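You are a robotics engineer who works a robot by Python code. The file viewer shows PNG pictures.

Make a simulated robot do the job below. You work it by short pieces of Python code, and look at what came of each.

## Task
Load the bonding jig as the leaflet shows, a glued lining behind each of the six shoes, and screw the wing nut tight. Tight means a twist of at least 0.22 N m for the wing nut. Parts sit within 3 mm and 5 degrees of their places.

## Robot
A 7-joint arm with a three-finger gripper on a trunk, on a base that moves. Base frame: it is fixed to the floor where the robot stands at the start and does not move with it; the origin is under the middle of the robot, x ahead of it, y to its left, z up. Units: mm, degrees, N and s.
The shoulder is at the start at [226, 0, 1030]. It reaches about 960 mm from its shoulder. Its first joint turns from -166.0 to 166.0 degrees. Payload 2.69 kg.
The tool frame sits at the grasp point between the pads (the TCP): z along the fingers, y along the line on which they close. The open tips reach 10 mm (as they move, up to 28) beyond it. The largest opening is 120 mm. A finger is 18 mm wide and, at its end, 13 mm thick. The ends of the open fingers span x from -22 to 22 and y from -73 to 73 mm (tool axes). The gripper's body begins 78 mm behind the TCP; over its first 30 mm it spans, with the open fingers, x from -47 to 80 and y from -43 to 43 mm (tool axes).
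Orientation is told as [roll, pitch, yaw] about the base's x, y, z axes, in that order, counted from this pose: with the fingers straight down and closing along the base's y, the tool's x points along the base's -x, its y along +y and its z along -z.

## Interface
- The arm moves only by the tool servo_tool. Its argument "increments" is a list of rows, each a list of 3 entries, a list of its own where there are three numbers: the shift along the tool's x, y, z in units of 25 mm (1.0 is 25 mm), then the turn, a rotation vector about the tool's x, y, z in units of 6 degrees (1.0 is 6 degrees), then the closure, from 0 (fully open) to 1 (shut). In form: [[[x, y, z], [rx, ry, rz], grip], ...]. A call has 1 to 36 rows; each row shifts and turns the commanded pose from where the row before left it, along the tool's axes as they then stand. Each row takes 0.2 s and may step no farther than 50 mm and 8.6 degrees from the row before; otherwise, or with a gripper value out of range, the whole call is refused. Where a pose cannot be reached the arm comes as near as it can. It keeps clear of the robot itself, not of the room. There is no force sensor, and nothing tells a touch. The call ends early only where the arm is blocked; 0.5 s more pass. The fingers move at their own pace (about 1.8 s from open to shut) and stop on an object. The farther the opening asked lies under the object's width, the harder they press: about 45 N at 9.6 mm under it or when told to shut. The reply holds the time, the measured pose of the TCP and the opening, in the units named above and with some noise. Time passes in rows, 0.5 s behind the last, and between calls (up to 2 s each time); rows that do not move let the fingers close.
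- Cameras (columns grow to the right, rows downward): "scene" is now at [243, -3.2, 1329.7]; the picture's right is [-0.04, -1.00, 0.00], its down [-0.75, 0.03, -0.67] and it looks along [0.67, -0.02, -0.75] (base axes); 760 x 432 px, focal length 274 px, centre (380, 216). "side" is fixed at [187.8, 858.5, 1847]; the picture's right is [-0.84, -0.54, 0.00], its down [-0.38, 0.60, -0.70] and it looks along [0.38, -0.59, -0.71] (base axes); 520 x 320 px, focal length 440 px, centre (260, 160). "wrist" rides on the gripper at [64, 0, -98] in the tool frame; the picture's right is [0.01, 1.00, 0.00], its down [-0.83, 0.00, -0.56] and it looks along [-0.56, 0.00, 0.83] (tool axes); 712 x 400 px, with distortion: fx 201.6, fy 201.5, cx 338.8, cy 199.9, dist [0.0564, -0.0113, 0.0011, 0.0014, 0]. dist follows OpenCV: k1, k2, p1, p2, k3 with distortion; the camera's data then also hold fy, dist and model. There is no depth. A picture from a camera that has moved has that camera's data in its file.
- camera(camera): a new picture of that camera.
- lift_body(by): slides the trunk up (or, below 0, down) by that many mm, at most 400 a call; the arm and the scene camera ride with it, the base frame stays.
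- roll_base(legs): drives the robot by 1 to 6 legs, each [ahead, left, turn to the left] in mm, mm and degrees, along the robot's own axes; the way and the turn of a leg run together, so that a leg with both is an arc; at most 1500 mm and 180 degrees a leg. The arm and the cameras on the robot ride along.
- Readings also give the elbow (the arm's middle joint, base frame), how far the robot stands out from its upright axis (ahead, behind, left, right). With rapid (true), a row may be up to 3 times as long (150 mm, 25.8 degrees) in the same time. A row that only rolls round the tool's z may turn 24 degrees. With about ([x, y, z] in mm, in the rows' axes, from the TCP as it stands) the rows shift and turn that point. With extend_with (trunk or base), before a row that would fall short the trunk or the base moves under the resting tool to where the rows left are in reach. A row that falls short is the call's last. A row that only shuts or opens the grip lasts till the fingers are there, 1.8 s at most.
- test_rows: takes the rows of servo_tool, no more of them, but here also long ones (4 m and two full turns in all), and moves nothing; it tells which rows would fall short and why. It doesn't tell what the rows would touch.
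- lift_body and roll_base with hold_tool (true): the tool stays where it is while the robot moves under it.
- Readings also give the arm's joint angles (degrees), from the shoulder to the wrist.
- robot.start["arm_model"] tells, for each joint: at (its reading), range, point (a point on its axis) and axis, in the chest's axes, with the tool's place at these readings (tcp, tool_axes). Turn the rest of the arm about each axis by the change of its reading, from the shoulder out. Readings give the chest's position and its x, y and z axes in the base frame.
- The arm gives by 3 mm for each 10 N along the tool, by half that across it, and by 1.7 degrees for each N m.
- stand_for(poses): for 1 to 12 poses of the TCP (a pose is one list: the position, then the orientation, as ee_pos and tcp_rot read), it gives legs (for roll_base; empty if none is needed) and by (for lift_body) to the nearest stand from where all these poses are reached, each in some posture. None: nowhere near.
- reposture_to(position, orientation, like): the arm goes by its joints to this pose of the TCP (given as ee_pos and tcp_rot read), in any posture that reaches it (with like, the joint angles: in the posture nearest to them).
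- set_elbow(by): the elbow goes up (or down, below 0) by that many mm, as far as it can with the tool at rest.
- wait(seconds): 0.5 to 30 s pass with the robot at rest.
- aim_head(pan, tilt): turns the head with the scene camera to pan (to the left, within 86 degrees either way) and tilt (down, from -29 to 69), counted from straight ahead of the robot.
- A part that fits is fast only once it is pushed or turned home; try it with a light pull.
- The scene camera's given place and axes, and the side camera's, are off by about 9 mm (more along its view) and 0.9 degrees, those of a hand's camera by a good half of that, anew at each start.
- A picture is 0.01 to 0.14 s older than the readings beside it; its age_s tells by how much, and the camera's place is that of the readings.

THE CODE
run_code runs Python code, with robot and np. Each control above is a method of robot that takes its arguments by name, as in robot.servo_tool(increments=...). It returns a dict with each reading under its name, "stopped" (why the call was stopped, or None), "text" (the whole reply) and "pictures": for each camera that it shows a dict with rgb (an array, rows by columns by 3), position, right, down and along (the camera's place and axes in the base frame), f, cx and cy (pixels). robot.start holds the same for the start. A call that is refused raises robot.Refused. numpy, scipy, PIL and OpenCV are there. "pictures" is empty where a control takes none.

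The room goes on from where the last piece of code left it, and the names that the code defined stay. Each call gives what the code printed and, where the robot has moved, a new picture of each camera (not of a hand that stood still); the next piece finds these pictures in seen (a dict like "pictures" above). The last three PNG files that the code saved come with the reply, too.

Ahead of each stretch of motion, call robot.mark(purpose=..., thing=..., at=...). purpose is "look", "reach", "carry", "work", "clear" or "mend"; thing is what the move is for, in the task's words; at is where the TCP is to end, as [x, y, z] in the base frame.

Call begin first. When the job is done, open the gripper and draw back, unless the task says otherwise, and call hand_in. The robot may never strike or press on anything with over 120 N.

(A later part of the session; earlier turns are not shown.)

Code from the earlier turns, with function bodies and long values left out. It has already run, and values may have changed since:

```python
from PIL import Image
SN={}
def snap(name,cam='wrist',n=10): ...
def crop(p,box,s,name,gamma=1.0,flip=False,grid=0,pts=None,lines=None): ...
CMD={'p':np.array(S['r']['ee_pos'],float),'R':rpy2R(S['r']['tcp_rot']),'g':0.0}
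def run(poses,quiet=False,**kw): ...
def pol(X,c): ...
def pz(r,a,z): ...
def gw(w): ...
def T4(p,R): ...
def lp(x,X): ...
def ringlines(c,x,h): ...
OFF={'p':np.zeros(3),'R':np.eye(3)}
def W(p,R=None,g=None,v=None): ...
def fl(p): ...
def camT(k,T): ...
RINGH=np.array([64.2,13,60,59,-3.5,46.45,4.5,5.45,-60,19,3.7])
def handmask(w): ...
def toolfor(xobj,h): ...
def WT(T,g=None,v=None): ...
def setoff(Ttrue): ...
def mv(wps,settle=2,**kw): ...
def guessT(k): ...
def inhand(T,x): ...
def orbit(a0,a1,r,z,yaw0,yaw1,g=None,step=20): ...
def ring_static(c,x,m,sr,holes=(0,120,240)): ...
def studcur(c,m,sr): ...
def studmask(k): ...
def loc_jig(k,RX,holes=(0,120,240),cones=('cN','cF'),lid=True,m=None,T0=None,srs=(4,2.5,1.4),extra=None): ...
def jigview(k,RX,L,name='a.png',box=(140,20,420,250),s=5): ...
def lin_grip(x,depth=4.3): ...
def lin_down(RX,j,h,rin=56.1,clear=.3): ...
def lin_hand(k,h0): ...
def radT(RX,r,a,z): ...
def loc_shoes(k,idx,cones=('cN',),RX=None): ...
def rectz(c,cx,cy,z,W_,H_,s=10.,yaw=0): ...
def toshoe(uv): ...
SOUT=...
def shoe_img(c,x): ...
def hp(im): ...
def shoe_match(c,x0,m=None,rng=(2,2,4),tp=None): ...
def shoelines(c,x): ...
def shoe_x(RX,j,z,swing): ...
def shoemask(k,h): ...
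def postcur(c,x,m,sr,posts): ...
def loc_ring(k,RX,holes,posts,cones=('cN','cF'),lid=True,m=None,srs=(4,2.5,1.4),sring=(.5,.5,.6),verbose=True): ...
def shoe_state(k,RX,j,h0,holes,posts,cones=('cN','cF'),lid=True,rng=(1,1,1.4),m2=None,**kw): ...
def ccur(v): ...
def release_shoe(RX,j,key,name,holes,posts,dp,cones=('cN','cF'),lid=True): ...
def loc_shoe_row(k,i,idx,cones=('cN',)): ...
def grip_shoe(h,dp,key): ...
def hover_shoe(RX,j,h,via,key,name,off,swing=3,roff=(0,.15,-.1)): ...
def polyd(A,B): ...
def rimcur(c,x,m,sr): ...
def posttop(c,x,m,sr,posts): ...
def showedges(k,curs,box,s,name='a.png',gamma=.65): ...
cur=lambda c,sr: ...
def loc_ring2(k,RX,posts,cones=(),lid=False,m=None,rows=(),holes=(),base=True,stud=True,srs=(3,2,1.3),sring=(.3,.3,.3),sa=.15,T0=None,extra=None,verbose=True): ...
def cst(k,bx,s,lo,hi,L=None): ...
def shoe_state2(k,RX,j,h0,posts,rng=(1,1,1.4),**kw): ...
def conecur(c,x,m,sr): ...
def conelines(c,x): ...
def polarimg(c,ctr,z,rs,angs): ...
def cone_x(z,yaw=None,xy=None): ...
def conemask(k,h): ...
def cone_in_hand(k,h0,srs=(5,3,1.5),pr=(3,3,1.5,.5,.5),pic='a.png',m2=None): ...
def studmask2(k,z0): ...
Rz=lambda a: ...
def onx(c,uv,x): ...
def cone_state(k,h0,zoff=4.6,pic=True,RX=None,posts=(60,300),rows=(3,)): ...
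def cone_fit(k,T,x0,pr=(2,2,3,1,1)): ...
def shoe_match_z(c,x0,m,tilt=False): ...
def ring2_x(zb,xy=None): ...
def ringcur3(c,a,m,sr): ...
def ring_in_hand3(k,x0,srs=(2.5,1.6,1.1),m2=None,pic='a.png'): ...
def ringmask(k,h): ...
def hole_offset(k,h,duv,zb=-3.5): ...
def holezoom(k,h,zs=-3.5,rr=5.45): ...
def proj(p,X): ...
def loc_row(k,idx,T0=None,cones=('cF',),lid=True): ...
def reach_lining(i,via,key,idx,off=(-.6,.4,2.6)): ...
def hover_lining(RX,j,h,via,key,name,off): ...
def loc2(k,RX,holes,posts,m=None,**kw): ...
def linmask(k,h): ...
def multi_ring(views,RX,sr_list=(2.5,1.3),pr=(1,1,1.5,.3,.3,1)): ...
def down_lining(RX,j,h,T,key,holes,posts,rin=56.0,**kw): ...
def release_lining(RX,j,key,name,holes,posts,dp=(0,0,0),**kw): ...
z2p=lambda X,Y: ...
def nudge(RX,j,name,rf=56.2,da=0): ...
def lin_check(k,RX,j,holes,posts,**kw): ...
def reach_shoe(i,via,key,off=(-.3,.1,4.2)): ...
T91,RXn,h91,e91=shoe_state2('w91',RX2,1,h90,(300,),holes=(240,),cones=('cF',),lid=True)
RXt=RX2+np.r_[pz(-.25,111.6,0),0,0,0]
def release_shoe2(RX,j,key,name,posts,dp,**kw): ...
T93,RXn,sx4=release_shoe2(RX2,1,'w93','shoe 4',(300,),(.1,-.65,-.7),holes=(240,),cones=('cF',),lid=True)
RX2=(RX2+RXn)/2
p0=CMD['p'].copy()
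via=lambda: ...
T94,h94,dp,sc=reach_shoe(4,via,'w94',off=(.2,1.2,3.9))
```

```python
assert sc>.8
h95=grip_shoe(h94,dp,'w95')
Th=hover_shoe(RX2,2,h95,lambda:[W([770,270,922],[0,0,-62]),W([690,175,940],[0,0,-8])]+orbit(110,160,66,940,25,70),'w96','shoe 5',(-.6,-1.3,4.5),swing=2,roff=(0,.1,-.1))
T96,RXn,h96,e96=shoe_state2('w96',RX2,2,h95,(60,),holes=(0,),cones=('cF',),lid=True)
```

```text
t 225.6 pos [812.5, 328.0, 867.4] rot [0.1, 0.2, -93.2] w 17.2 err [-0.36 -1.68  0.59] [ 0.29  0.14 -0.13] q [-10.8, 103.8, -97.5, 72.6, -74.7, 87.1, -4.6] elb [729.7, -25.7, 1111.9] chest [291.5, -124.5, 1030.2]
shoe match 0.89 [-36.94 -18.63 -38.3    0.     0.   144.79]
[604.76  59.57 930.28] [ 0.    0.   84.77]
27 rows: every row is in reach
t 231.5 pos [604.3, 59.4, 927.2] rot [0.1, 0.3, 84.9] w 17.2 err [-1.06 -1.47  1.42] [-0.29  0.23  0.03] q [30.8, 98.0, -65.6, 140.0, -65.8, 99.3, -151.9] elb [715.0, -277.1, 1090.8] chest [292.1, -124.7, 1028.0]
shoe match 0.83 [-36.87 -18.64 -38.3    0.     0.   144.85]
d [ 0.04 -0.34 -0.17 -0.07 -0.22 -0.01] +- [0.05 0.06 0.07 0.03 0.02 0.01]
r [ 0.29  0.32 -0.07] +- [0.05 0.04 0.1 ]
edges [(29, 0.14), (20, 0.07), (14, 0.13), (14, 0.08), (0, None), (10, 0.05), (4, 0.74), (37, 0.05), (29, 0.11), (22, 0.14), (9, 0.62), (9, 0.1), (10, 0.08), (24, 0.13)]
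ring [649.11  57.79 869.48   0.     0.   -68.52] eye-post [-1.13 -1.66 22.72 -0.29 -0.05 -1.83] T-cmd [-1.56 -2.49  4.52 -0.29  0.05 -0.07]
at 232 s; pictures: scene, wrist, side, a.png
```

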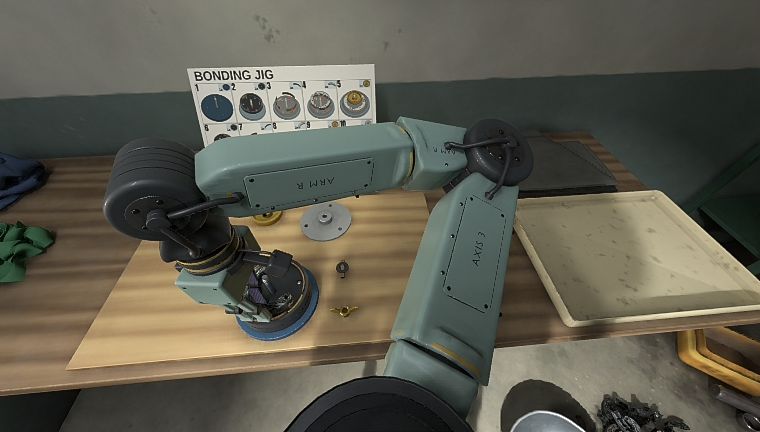

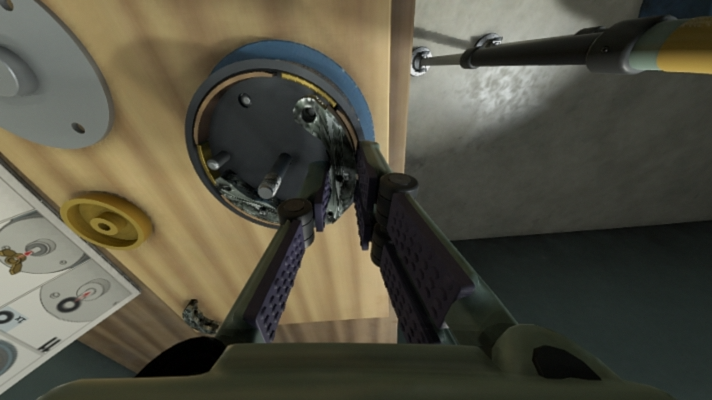

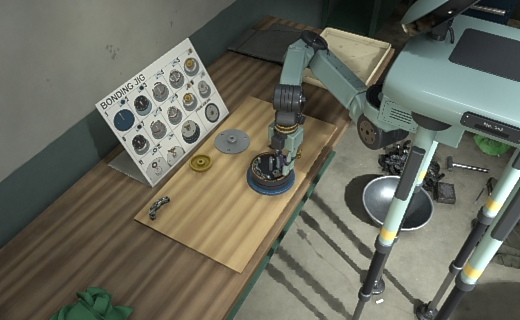

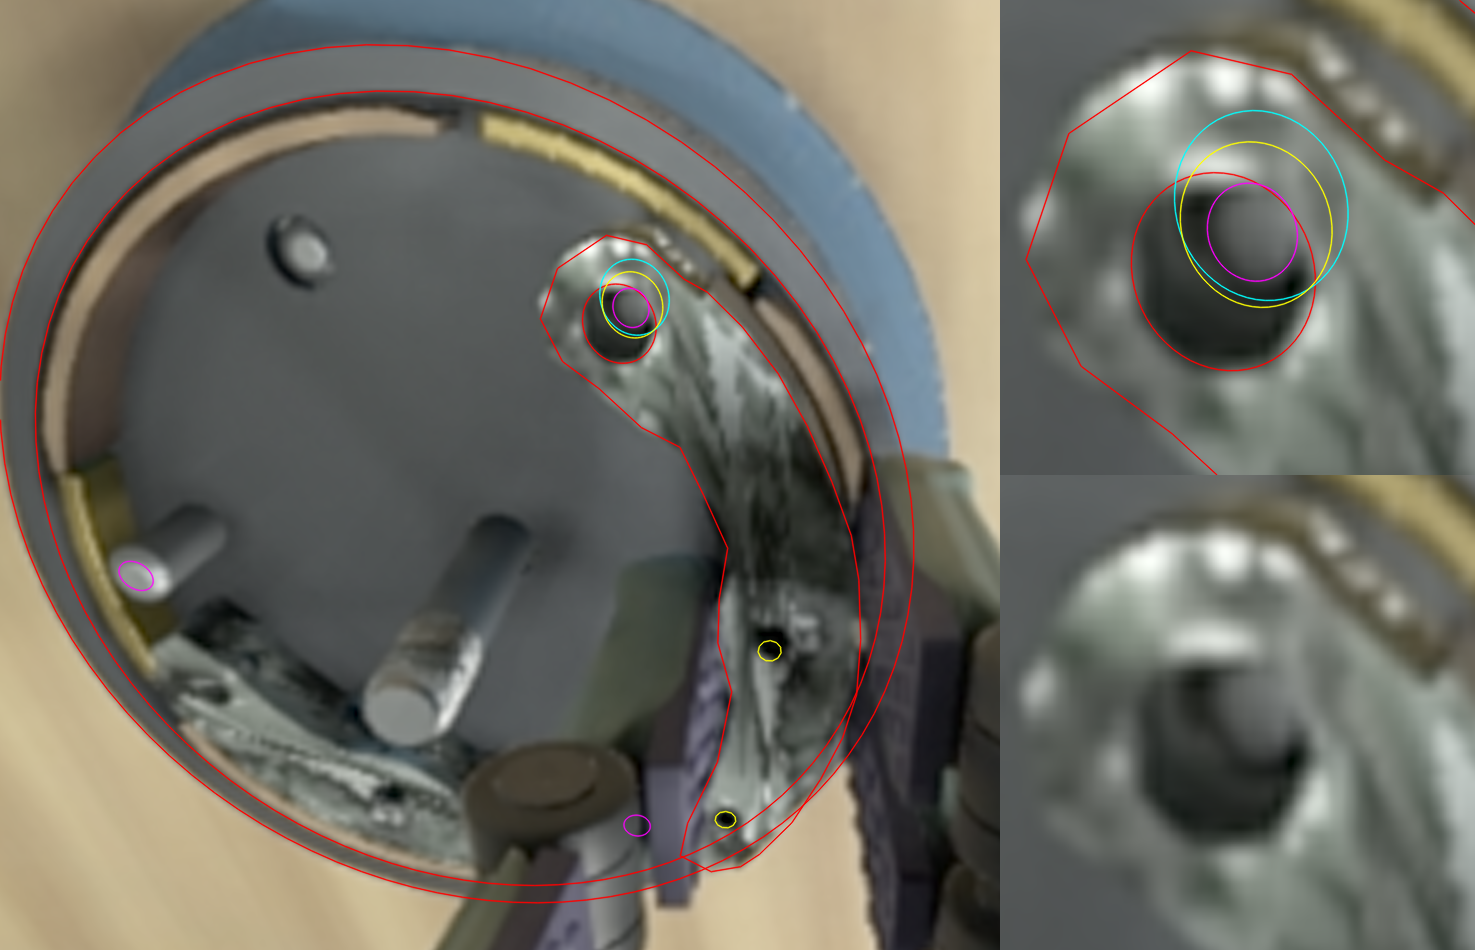

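```python
RX2=RXn.copy(); RXt=RX2+[-.1,-.25,0,0,0,0]
mv([WT(toolfor(shoe_x(RXt,2,21.3,2),h96),None,2.5),WT(toolfor(shoe_x(RXt,2,16.4,2),h96),None,3)])
snap('w97',n=14)
T97,RXn,h97,e97=shoe_state2('w97',RX2,2,h96,(60,),holes=(0,),cones=('cF',),lid=True)
```

```text
t 233.0 pos [606.2, 59.9, 920.3] rot [0.0, -0.2, 84.8] w 17.2 err [-0.34 -2.23  0.64] [-0.09  0.03  0.1 ] q [31.0, 97.2, -66.5, 140.4, -67.0, 98.7, -152.1] elb [712.2, -278.1, 1088.2] chest [292.1, -124.7, 1028.0]
shoe match 0.82 [-36.88 -18.66 -38.3    0.     0.   144.87]
d [ 0.39  0.61  0.33  0.12 -0.11  0.02] +- [0.05 0.06 0.07 0.03 0.02 0.02]
r [0.06 0.   0.15] +- [0.05 0.04 0.1 ]
edges [(28, 0.18), (20, 0.04), (14, 0.09), (12, 0.08), (0, None), (10, 0.07), (0, None), (37, 0.06), (29, 0.09), (23, 0.18), (9, 0.48), (11, 0.14), (10, 0.12), (23, 0.13)]
ring [649.17  57.79 869.48   0.     0.   -68.36] eye-post [ 0.24  0.04 16.42  0.21 -0.03 -2.05] T-cmd [-1.16 -2.43  4.67 -0.08  0.02  0.02]
at 233 s; pictures: scene, wrist, side, a.png
```

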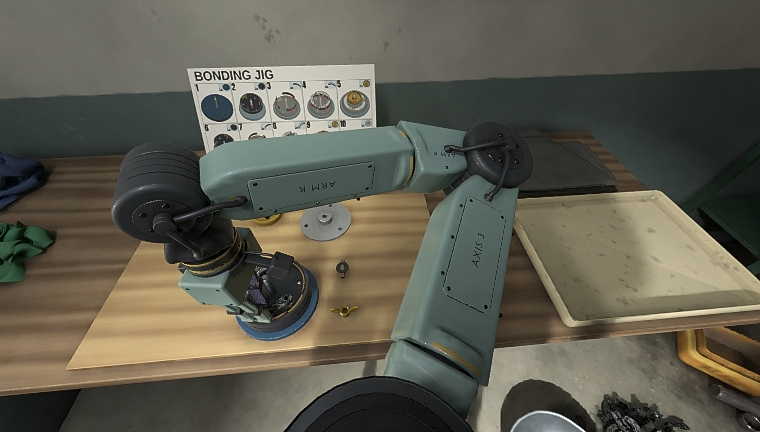

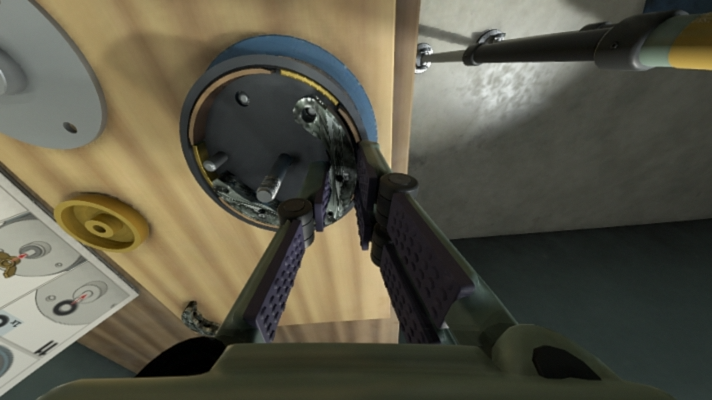

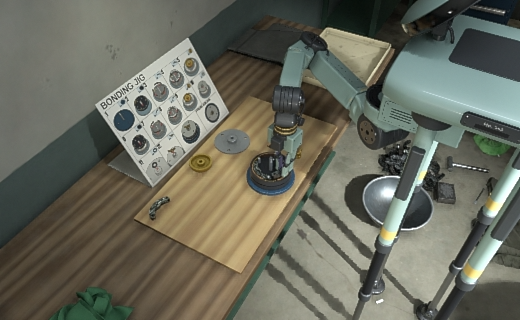

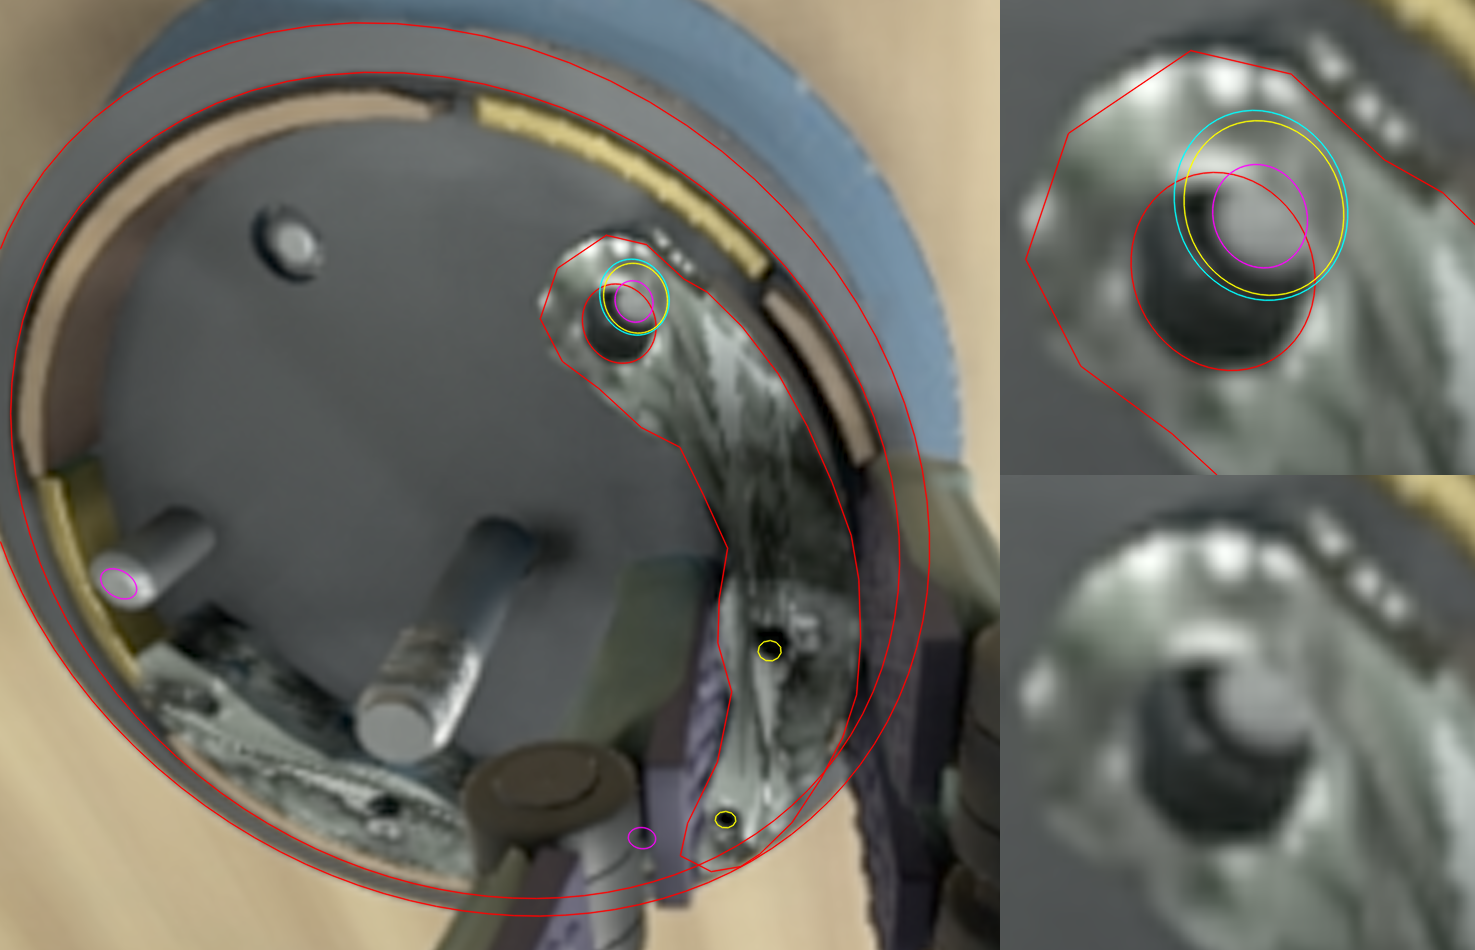

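```python
RX2=RXn.copy()
mv([WT(toolfor(shoe_x(RX2,2,11,1.5),h97),None,3),WT(toolfor(shoe_x(RX2,2,7.9,0.),h97),None,2.5)])
snap('w98',n=14)
T98,RXn,h98,e98=shoe_state2('w98',RX2,2,h97,(60,),holes=(0,),cones=('cF',),lid=True)
```

```text
t 234.7 pos [604.8, 59.6, 911.1] rot [0.3, -0.1, 86.7] w 17.2 err [-0.15 -2.07  0.09] [ 0.04  0.32 -0.05] q [31.1, 96.4, -68.5, 141.2, -68.9, 98.0, -153.6] elb [716.4, -280.4, 1083.8] chest [291.7, -124.3, 1032.2]
shoe match 0.83 [-36.9  -18.65 -38.3    0.     0.   144.88]
d [ 0.85  0.6   0.02  0.05 -0.18 -0.11] +- [0.04 0.06 0.06 0.03 0.01 0.01]
r [0.28 0.08 0.13] +- [0.04 0.04 0.09]
edges [(27, 0.09), (20, 0.06), (14, 0.08), (8, 0.13), (0, None), (10, 0.07), (0, None), (44, 0.04), (28, 0.09), (20, 0.23), (9, 0.61), (13, 0.14), (6, 0.06), (21, 0.15)]
ring [649.45  57.87 869.48   0.     0.   -68.23] eye-post [ 0.2   0.03  7.35  0.08  0.09 -0.34] T-cmd [-0.39 -2.36  4.2   0.    0.12 -0.2 ]
at 235 s; pictures: scene, wrist, side, a.png
```

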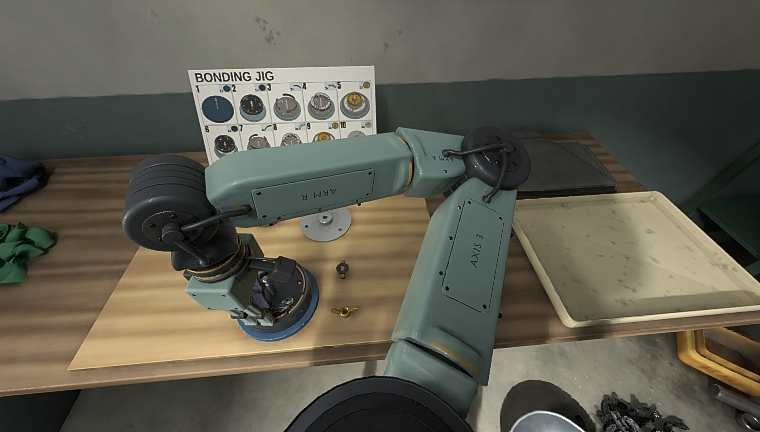

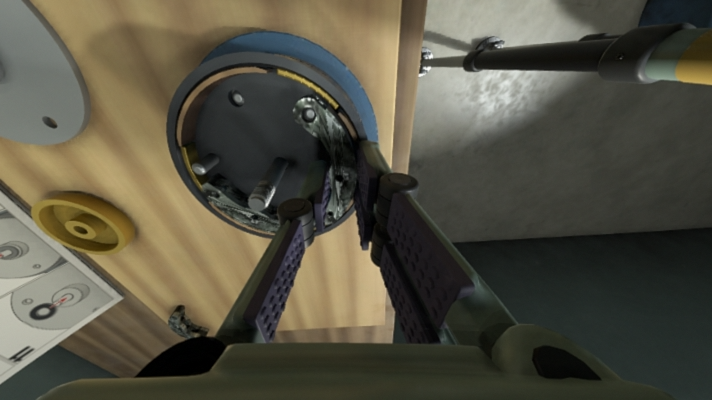

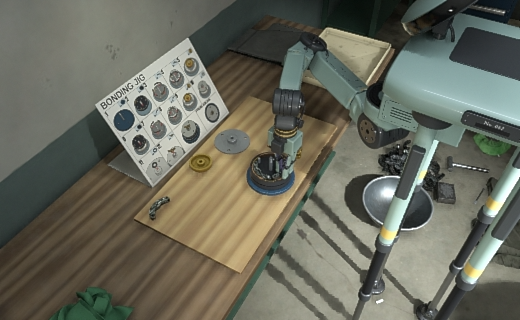

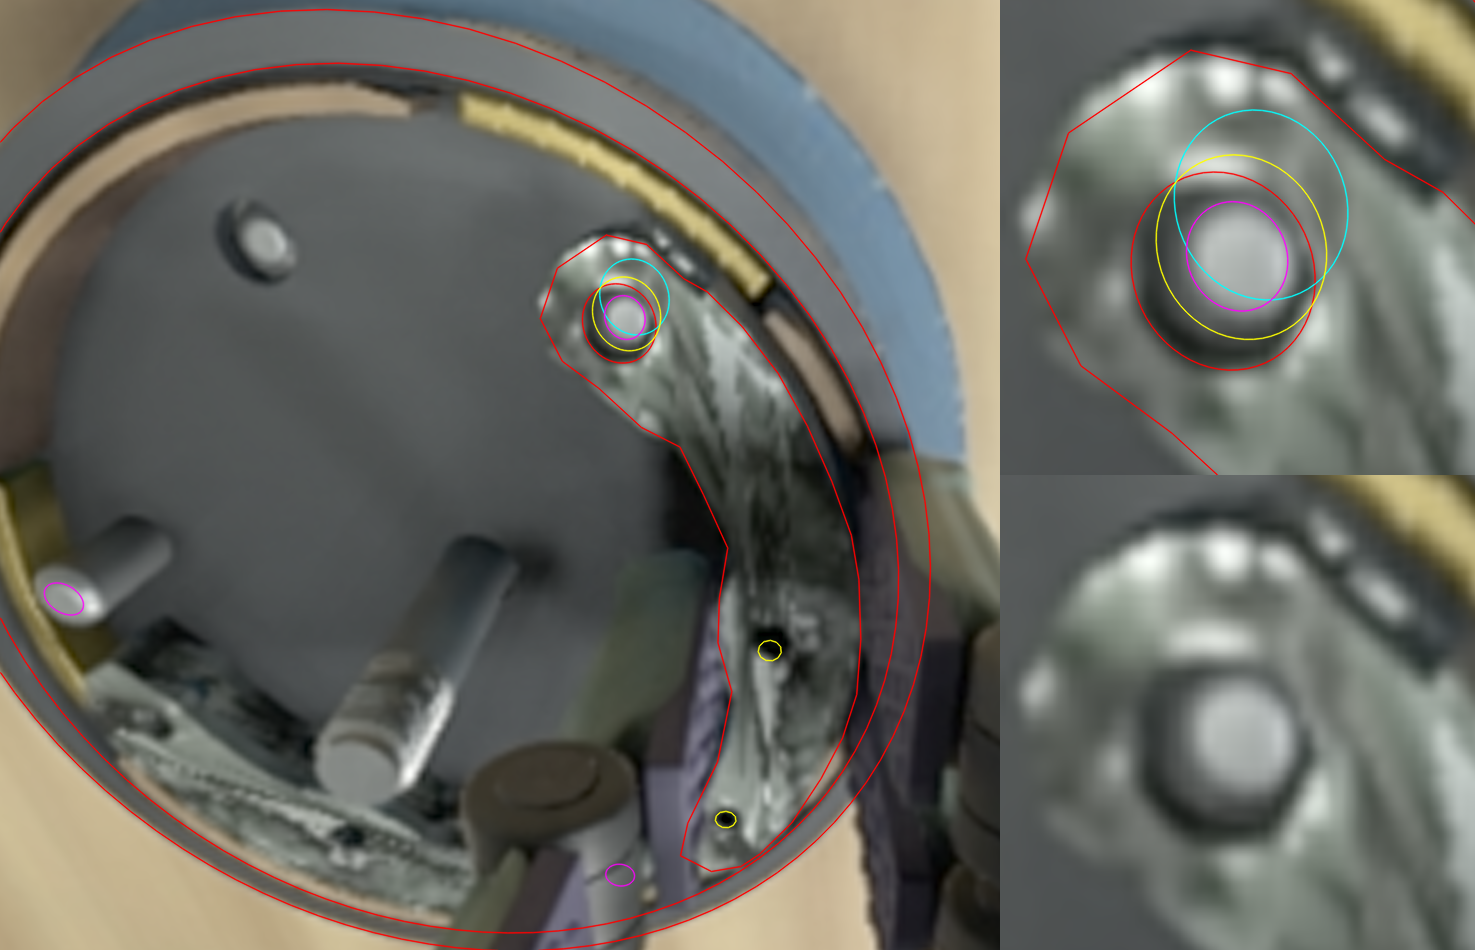

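```python
RX2=RXn.copy()
T99,RXn,sx5=release_shoe2(RX2,2,'w99','shoe 5',(60,),(-.4,0,0),holes=(0,),cones=('cF',),lid=True)
```

```text
t 236.2 pos [604.8, 59.1, 913.3] rot [0.2, -0.1, 86.7] w 25.5 err [ 0.25 -2.57  1.69] [ 0.03  0.22 -0.05] q [31.1, 96.4, -68.3, 141.2, -68.7, 98.1, -153.5] elb [712.5, -275.8, 1087.4] chest [291.7, -124.2, 1032.2]
d [ 0.64  0.83  0.04  0.04 -0.15 -0.14] +- [0.05 0.07 0.06 0.03 0.01 0.02]
r [ 0.02 -0.02 -0.09] +- [0.05 0.05 0.08]
edges [(28, 0.12), (20, 0.04), (14, 0.08), (9, 0.08), (0, None), (10, 0.07), (0, None), (47, 0.05), (28, 0.11), (23, 0.21), (8, 0.71), (12, 0.08), (5, 0.13), (22, 0.14)]
shoe match 0.83 [620.51  21.34 870.48   0.     0.   229.96]
shoe vs place [-0.15 -0.1   0.06  0.    0.   -1.7 ] 0.8343849016631409
at 236 s; pictures: scene, wrist, side, a.png
```

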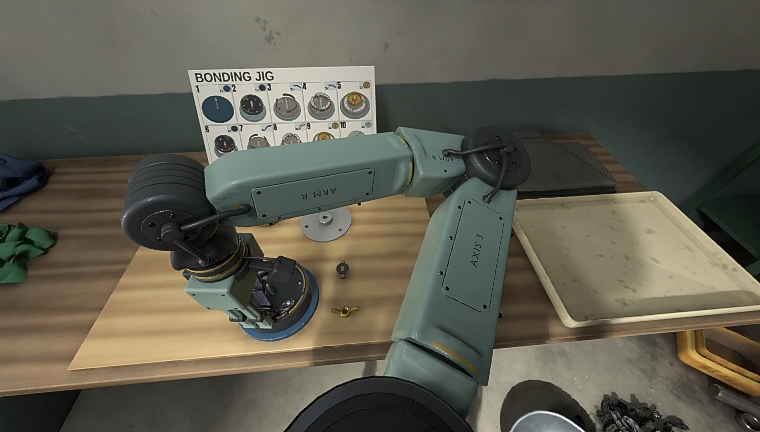

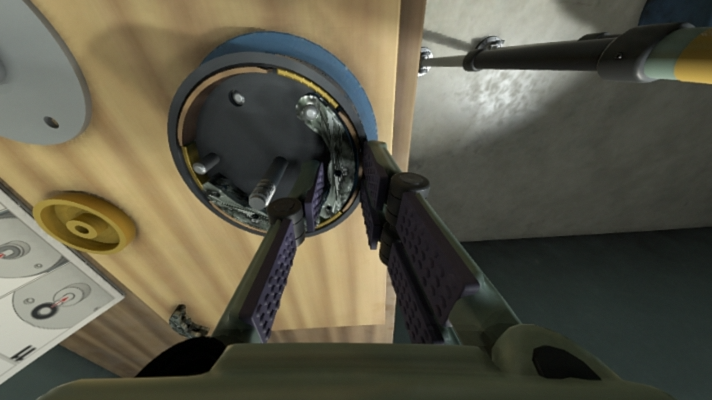

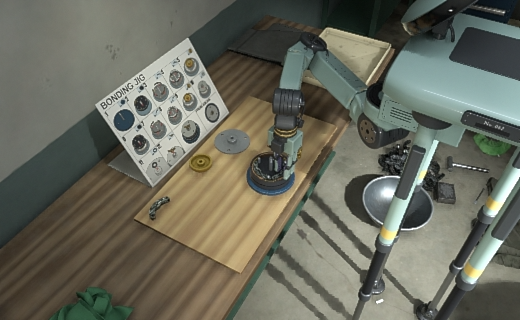

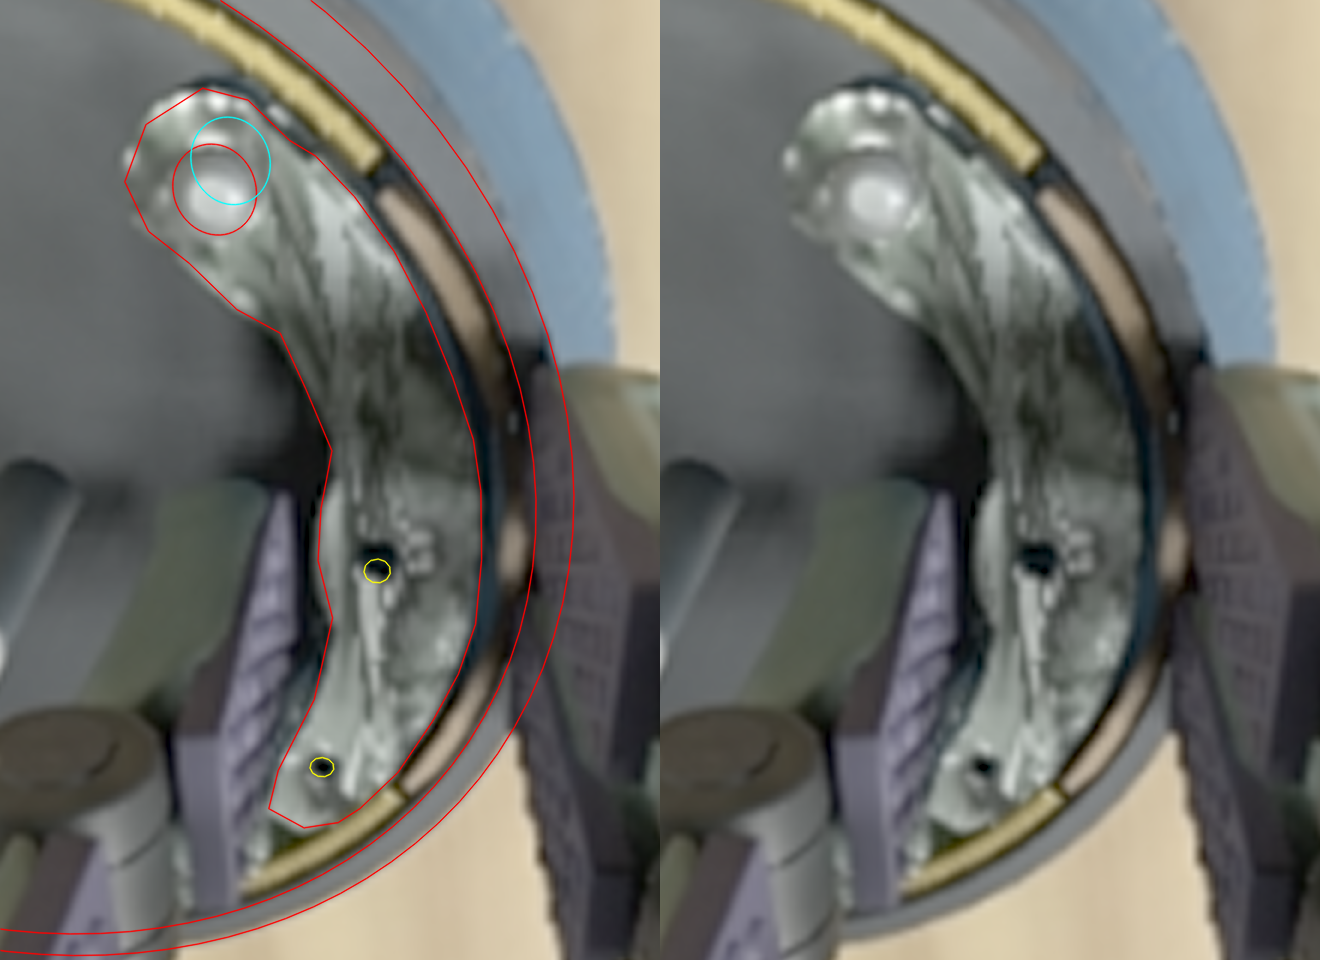

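```python
RX2=(RX2+RXn)/2
def spread(RX,j,name,rf=36.9):
    T=T4(CMD['p']+OFF['p'],OFF['R']@CMD['R']); ey=T[:3,1]*[1,1,0]; r0=(T[:3,3]-RX[:3])@ey; z0=T[2,3]-RX[2]; print(r0,z0)
    robot.mark(purpose='mend',thing=name,at=fl(T[:3,3]+ey*(rf+16-r0)+[0,0,38-z0]))
    return [W(T[:3,3]+ey*(r-r0)+[0,0,z-z0],T[:3,:3],gw(32)) for r,z in ((47.5,z0),(49.6,z0-.5),(49.8,41),(50.2,38),(rf+15,38),(rf+16,38),(rf+16,38),(rf+16,38),(rf+14,39))]
run(spread(RX2,2,'shoe 5'))
def shoe_check(key,RX,j,posts,**kw):
    snap(key,n=14); x0=shoe_x(RX,j,1,0); T=guessT(key); m=shoemask(key,inhand(T,x0))
    T,RXn=loc_ring2(key,RX,posts,m=m,**kw); c=camT(key,T); hm=handmask(SN[key]['width']); x=shoe_match(c,shoe_x(RXn,j,1,0),m=hm,rng=(1,1,2.7))
    e=x-shoe_x(RXn,j,1,0); print('shoe vs place',e,'bump r',pol(lp(x,SOUT),RXn)[:,0].min()); L=shoelines(c,x)+ringlines(c,RXn,RINGH)[:2]
    a=crop(SN[key],(260,80,370,240),6,'a.png',gamma=.55,lines=L); b=crop(SN[key],(260,80,370,240),6,'a.png',gamma=.55); Image.fromarray(np.hstack([a,b])).save('a.png'); setoff(T); return T,RXn,x
T100,RXn,sx5=shoe_check('w100',RX2,2,(60,),holes=(0,),cones=('cF',),lid=True); print(pol(lp(sx4,SOUT),RX2)[:,0].min())
```

```text
45.00581511224346 46.81606053061557
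t 238.3 pos [599.0, 60.7, 904.4] rot [0.3, -0.1, 86.6] w 32.4 err [ 0.33 -1.34  0.61] [ 0.04  0.32 -0.15] q [30.7, 96.1, -69.3, 142.4, -69.5, 97.3, -152.3] elb [715.2, -280.3, 1081.3] chest [291.8, -124.3, 1032.2]
d [-0.54  0.31 -0.63  0.08 -0.2  -0.01] +- [0.06 0.06 0.04 0.03 0.01 0.02]
r [ 0.1  -0.12  0.01] +- [0.05 0.05 0.08]
edges [(29, 0.09), (20, 0.06), (14, 0.11), (5, 0.2), (0, None), (10, 0.09), (0, None), (56, 0.05), (27, 0.07), (25, 0.19), (7, 0.84), (12, 0.13), (8, 0.23), (22, 0.25)]
shoe match 0.86 [620.25  21.38 870.48   0.     0.   231.19]
shoe vs place [-0.54  0.11  0.    0.    0.   -0.54] bump r 36.564732719126646
35.387694826450726
at 238 s; pictures: scene, wrist, side, a.png
```

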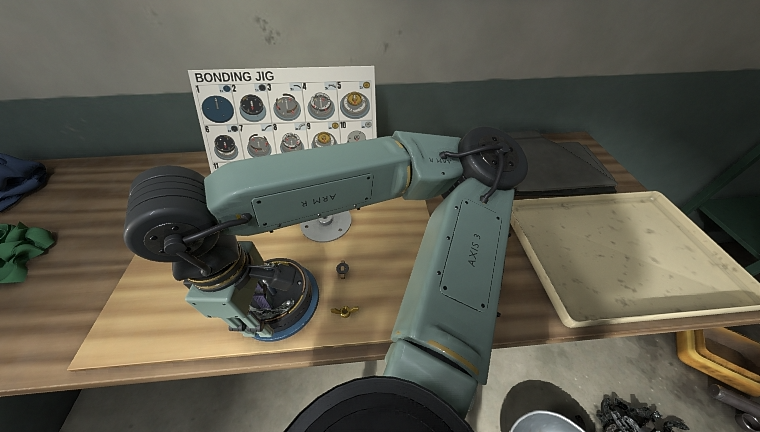

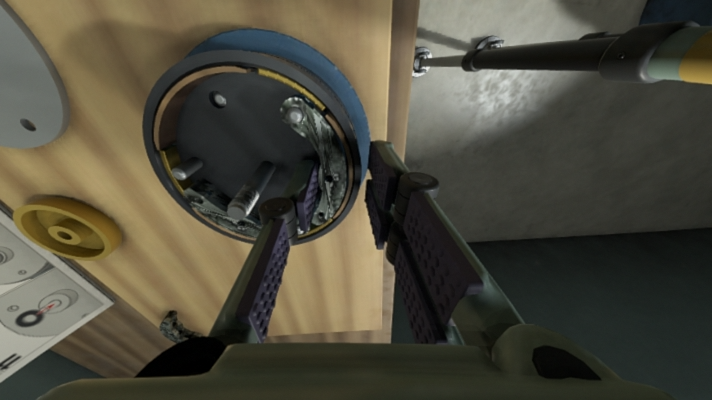

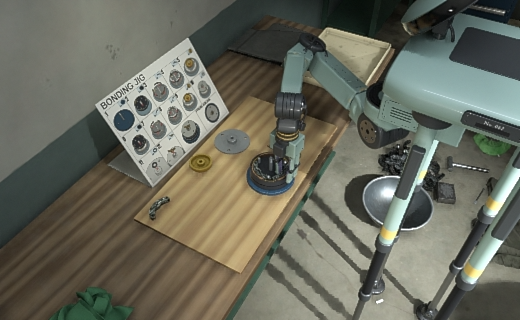

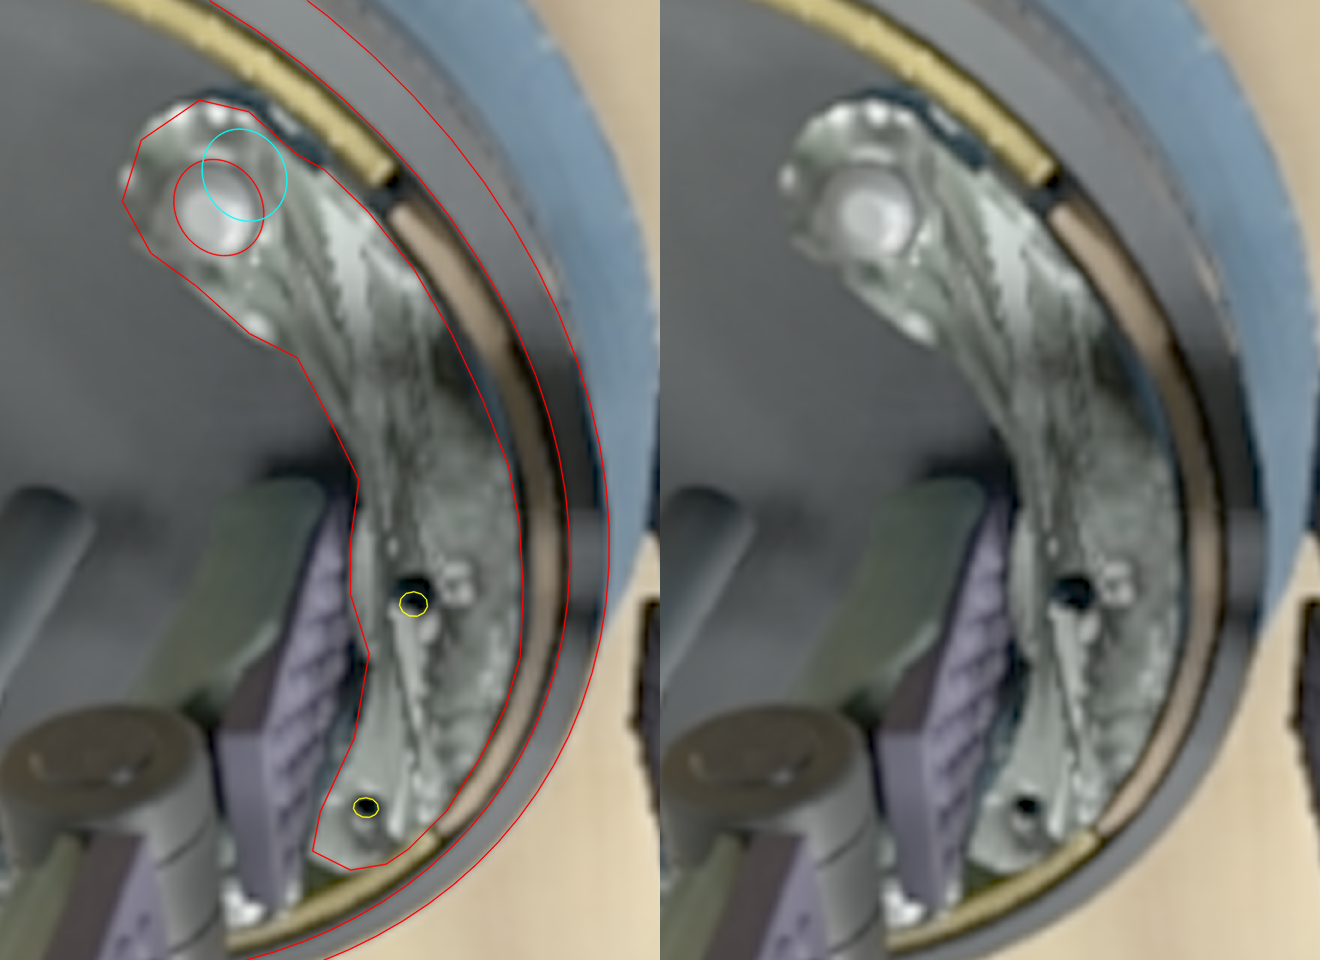

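```python
RX2=(RX2+RXn)/2; p0=CMD['p'].copy(); er=pz(1,177,0)
via=lambda:[(p0-.8*er+[0,0,8],None,gw(32),8),(p0+[0,0,28],None,gw(31),18),W([603,105,940],[0,0,62],gw(29)),W([700,215,936],[0,0,-8],gw(29)),W([835,303,915],[0,0,-76],gw(29))]
T101,h101,dp,sc=reach_shoe(5,via,'w101',off=(1.2,.8,3.9))
```

```text
29 rows: every row is in reach
t 244.6 pos [870.6, 330.7, 867.4] rot [0.3, -0.3, -93.1] w 29.5 err [-0.55 -1.27  0.59] [-0.22 -0.03 -0.01] q [-15.1, 103.3, -101.3, 57.9, -73.1, 87.9, -15.5] elb [722.2, 3.0, 1107.0] chest [291.7, -124.2, 1031.8]
T-cmd [ 0.33  0.43  3.86 -0.17  0.13 -0.09]
shoe match 0.89 [-37.33 -18.43 -37.84   0.     0.   145.1 ]
expected [-37.37 -18.   -37.84   0.     0.   145.04] found [-37.12 -18.37 -38.29   0.     0.   145.01] 0.8935650735927554
shift [ 0.45  0.34 -0.19]
at 245 s; pictures: scene, wrist, side, a.png
```

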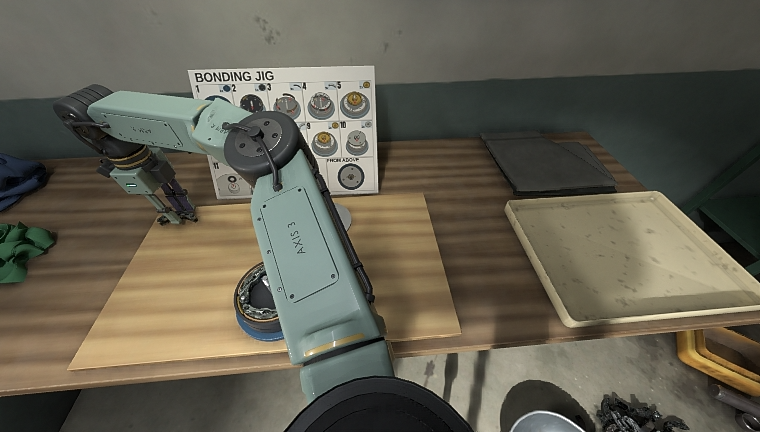

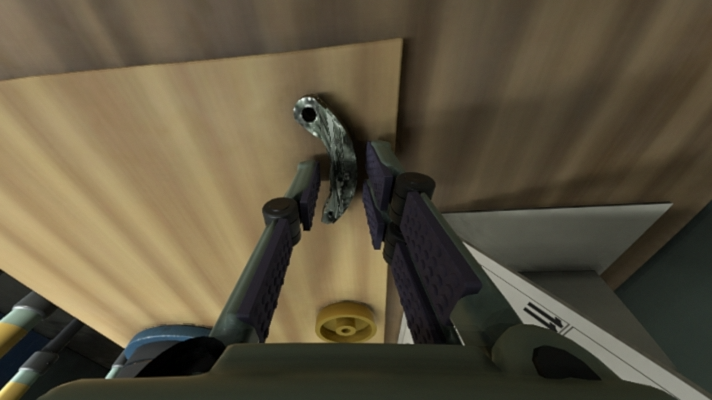

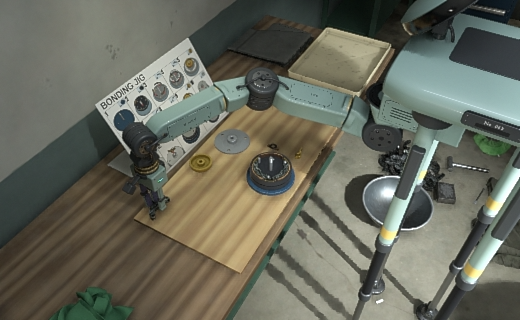

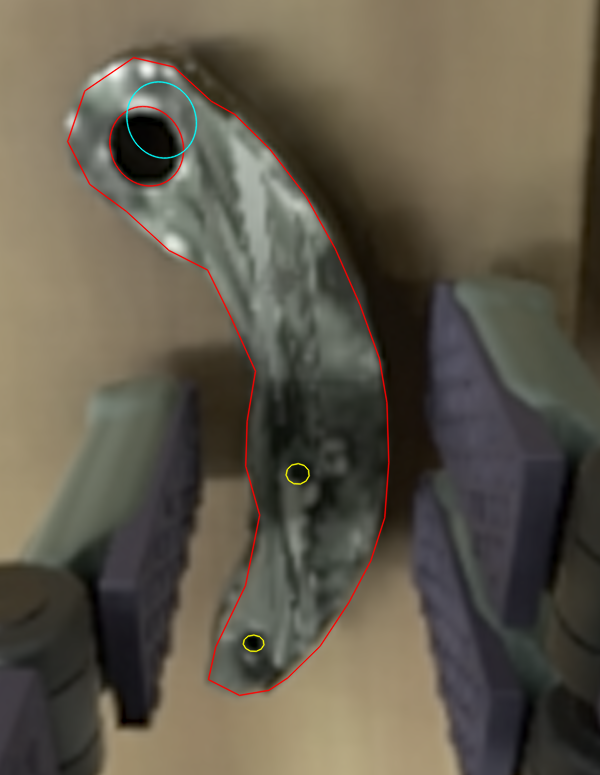

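```python
assert sc>.8
h102=grip_shoe(h101,dp,'w102')
Th=hover_shoe(RX2,0,h102,lambda:[W([835,270,920],[0,0,-100]),W([750,100,940],[0,0,-122]),W([705,28,940],[0,0,-143])],'w103','shoe 6',(-.6,-1.2,4.4),swing=2,roff=(.1,0,-.2))
T103,RXn,h103,e103=shoe_state2('w103',RX2,0,h102,(180,),cones=('cF',),lid=True)
```

```text
t 246.2 pos [870.9, 332.8, 866.8] rot [0.3, -0.3, -93.1] w 17.0 err [-0.7   0.49 -0.01] [-0.22 -0.03 -0.01] q [-15.3, 103.3, -101.3, 57.6, -73.2, 88.0, -15.6] elb [721.4, 2.6, 1109.9] chest [291.7, -124.3, 1031.8]
shoe match 0.89 [-36.4  -18.6  -38.29   0.     0.   144.77]
[670.32  18.9  930.26] [   0.      0.   -155.04]
17 rows: every row is in reach
t 250.1 pos [669.7, 17.8, 927.1] rot [0.0, -0.3, -154.6] w 17.0 err [-1.22 -2.3   1.24] [-0.03  0.27  0.24] q [45.6, 108.2, -72.2, 134.9, -64.5, 89.3, 66.8] elb [654.2, -340.7, 1153.0] chest [291.8, -124.2, 1031.7]
shoe match 0.85 [-36.36 -18.58 -38.29   0.     0.   144.78]
d [ 0.72  0.18 -0.08  0.22 -0.03 -0.01] +- [0.12 0.09 0.09 0.06 0.04 0.14]
r [-0.71 -0.   -0.03] +- [0.05 0.05 0.2 ]
edges [(0, None), (0, None), (0, None), (0, None), (0, None), (0, None), (0, None), (37, 0.05), (24, 0.12), (23, 0.1), (9, 0.34), (10, 0.1), (22, 0.09)]
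ring [648.8   57.8  869.48   0.     0.   -68.31] eye-post [ 1.5  -0.28 22.41  0.09  0.26 -1.72] T-cmd [ 0.52 -1.63  4.37  0.19  0.26  0.03]
at 250 s; pictures: scene, wrist, side, a.png
```

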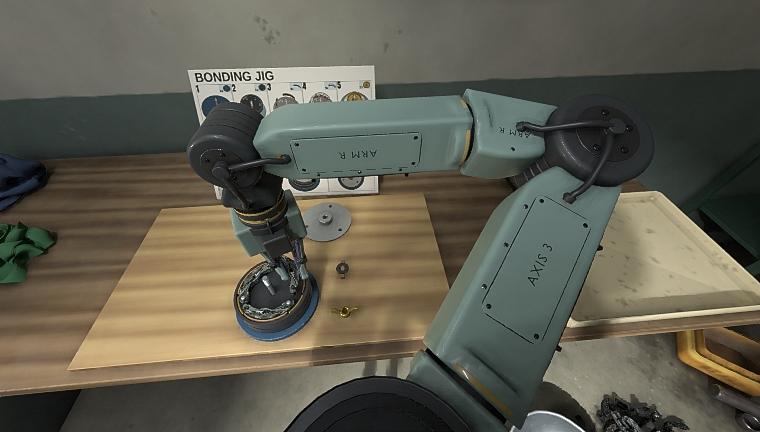

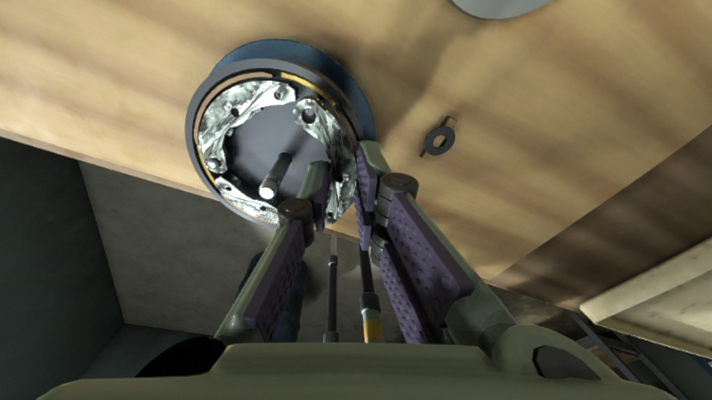

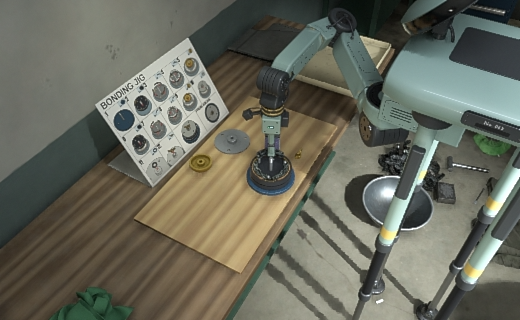

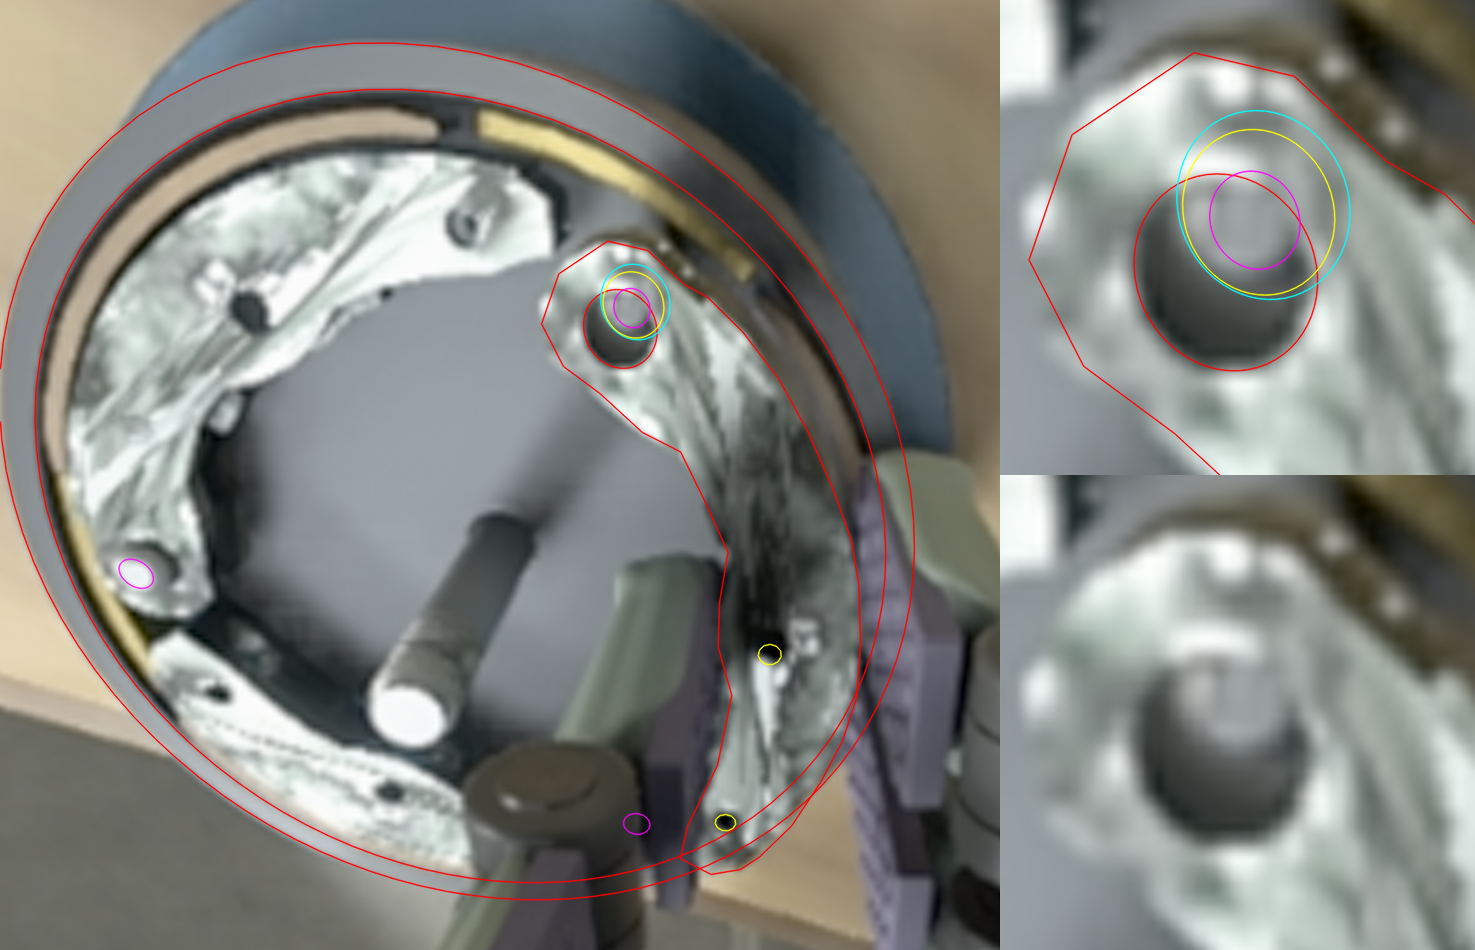

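```python
RX2=RXn.copy(); RXt=RX2+[.15,0,0,0,0,0]
mv([WT(toolfor(shoe_x(RXt,0,21.3,2),h103),None,2.5),WT(toolfor(shoe_x(RXt,0,16.6,1.8),h103),None,3)])
snap('w104',n=14)
T104,RXn,h104,e104=shoe_state2('w104',RX2,0,h103,(180,),cones=('cF',),lid=True)
```

```text
t 251.6 pos [671.0, 19.0, 921.0] rot [0.4, 0.1, -154.7] w 17.0 err [ 1.65 -1.47  1.01] [-0.13 -0.    0.22] q [45.5, 108.1, -73.1, 135.8, -65.7, 88.5, 67.4] elb [654.0, -341.8, 1154.0] chest [291.8, -124.3, 1031.7]
shoe match 0.85 [-36.31 -18.64 -38.29   0.     0.   144.87]
d [-0.74  0.44 -0.88  0.19 -0.12  0.01] +- [0.11 0.09 0.09 0.06 0.04 0.14]
r [ 0.06 -0.03  0.01] +- [0.05 0.05 0.2 ]
edges [(0, None), (0, None), (0, None), (0, None), (0, None), (0, None), (0, None), (36, 0.05), (28, 0.15), (23, 0.13), (9, 0.33), (10, 0.09), (25, 0.13)]
ring [648.86  57.77 869.48   0.     0.   -68.3 ] eye-post [ 0.46  0.37 15.62 -0.06 -0.19 -1.61] T-cmd [ 0.89 -1.33  3.35  0.13  0.07  0.14]
at 252 s; pictures: scene, wrist, side, a.png
```

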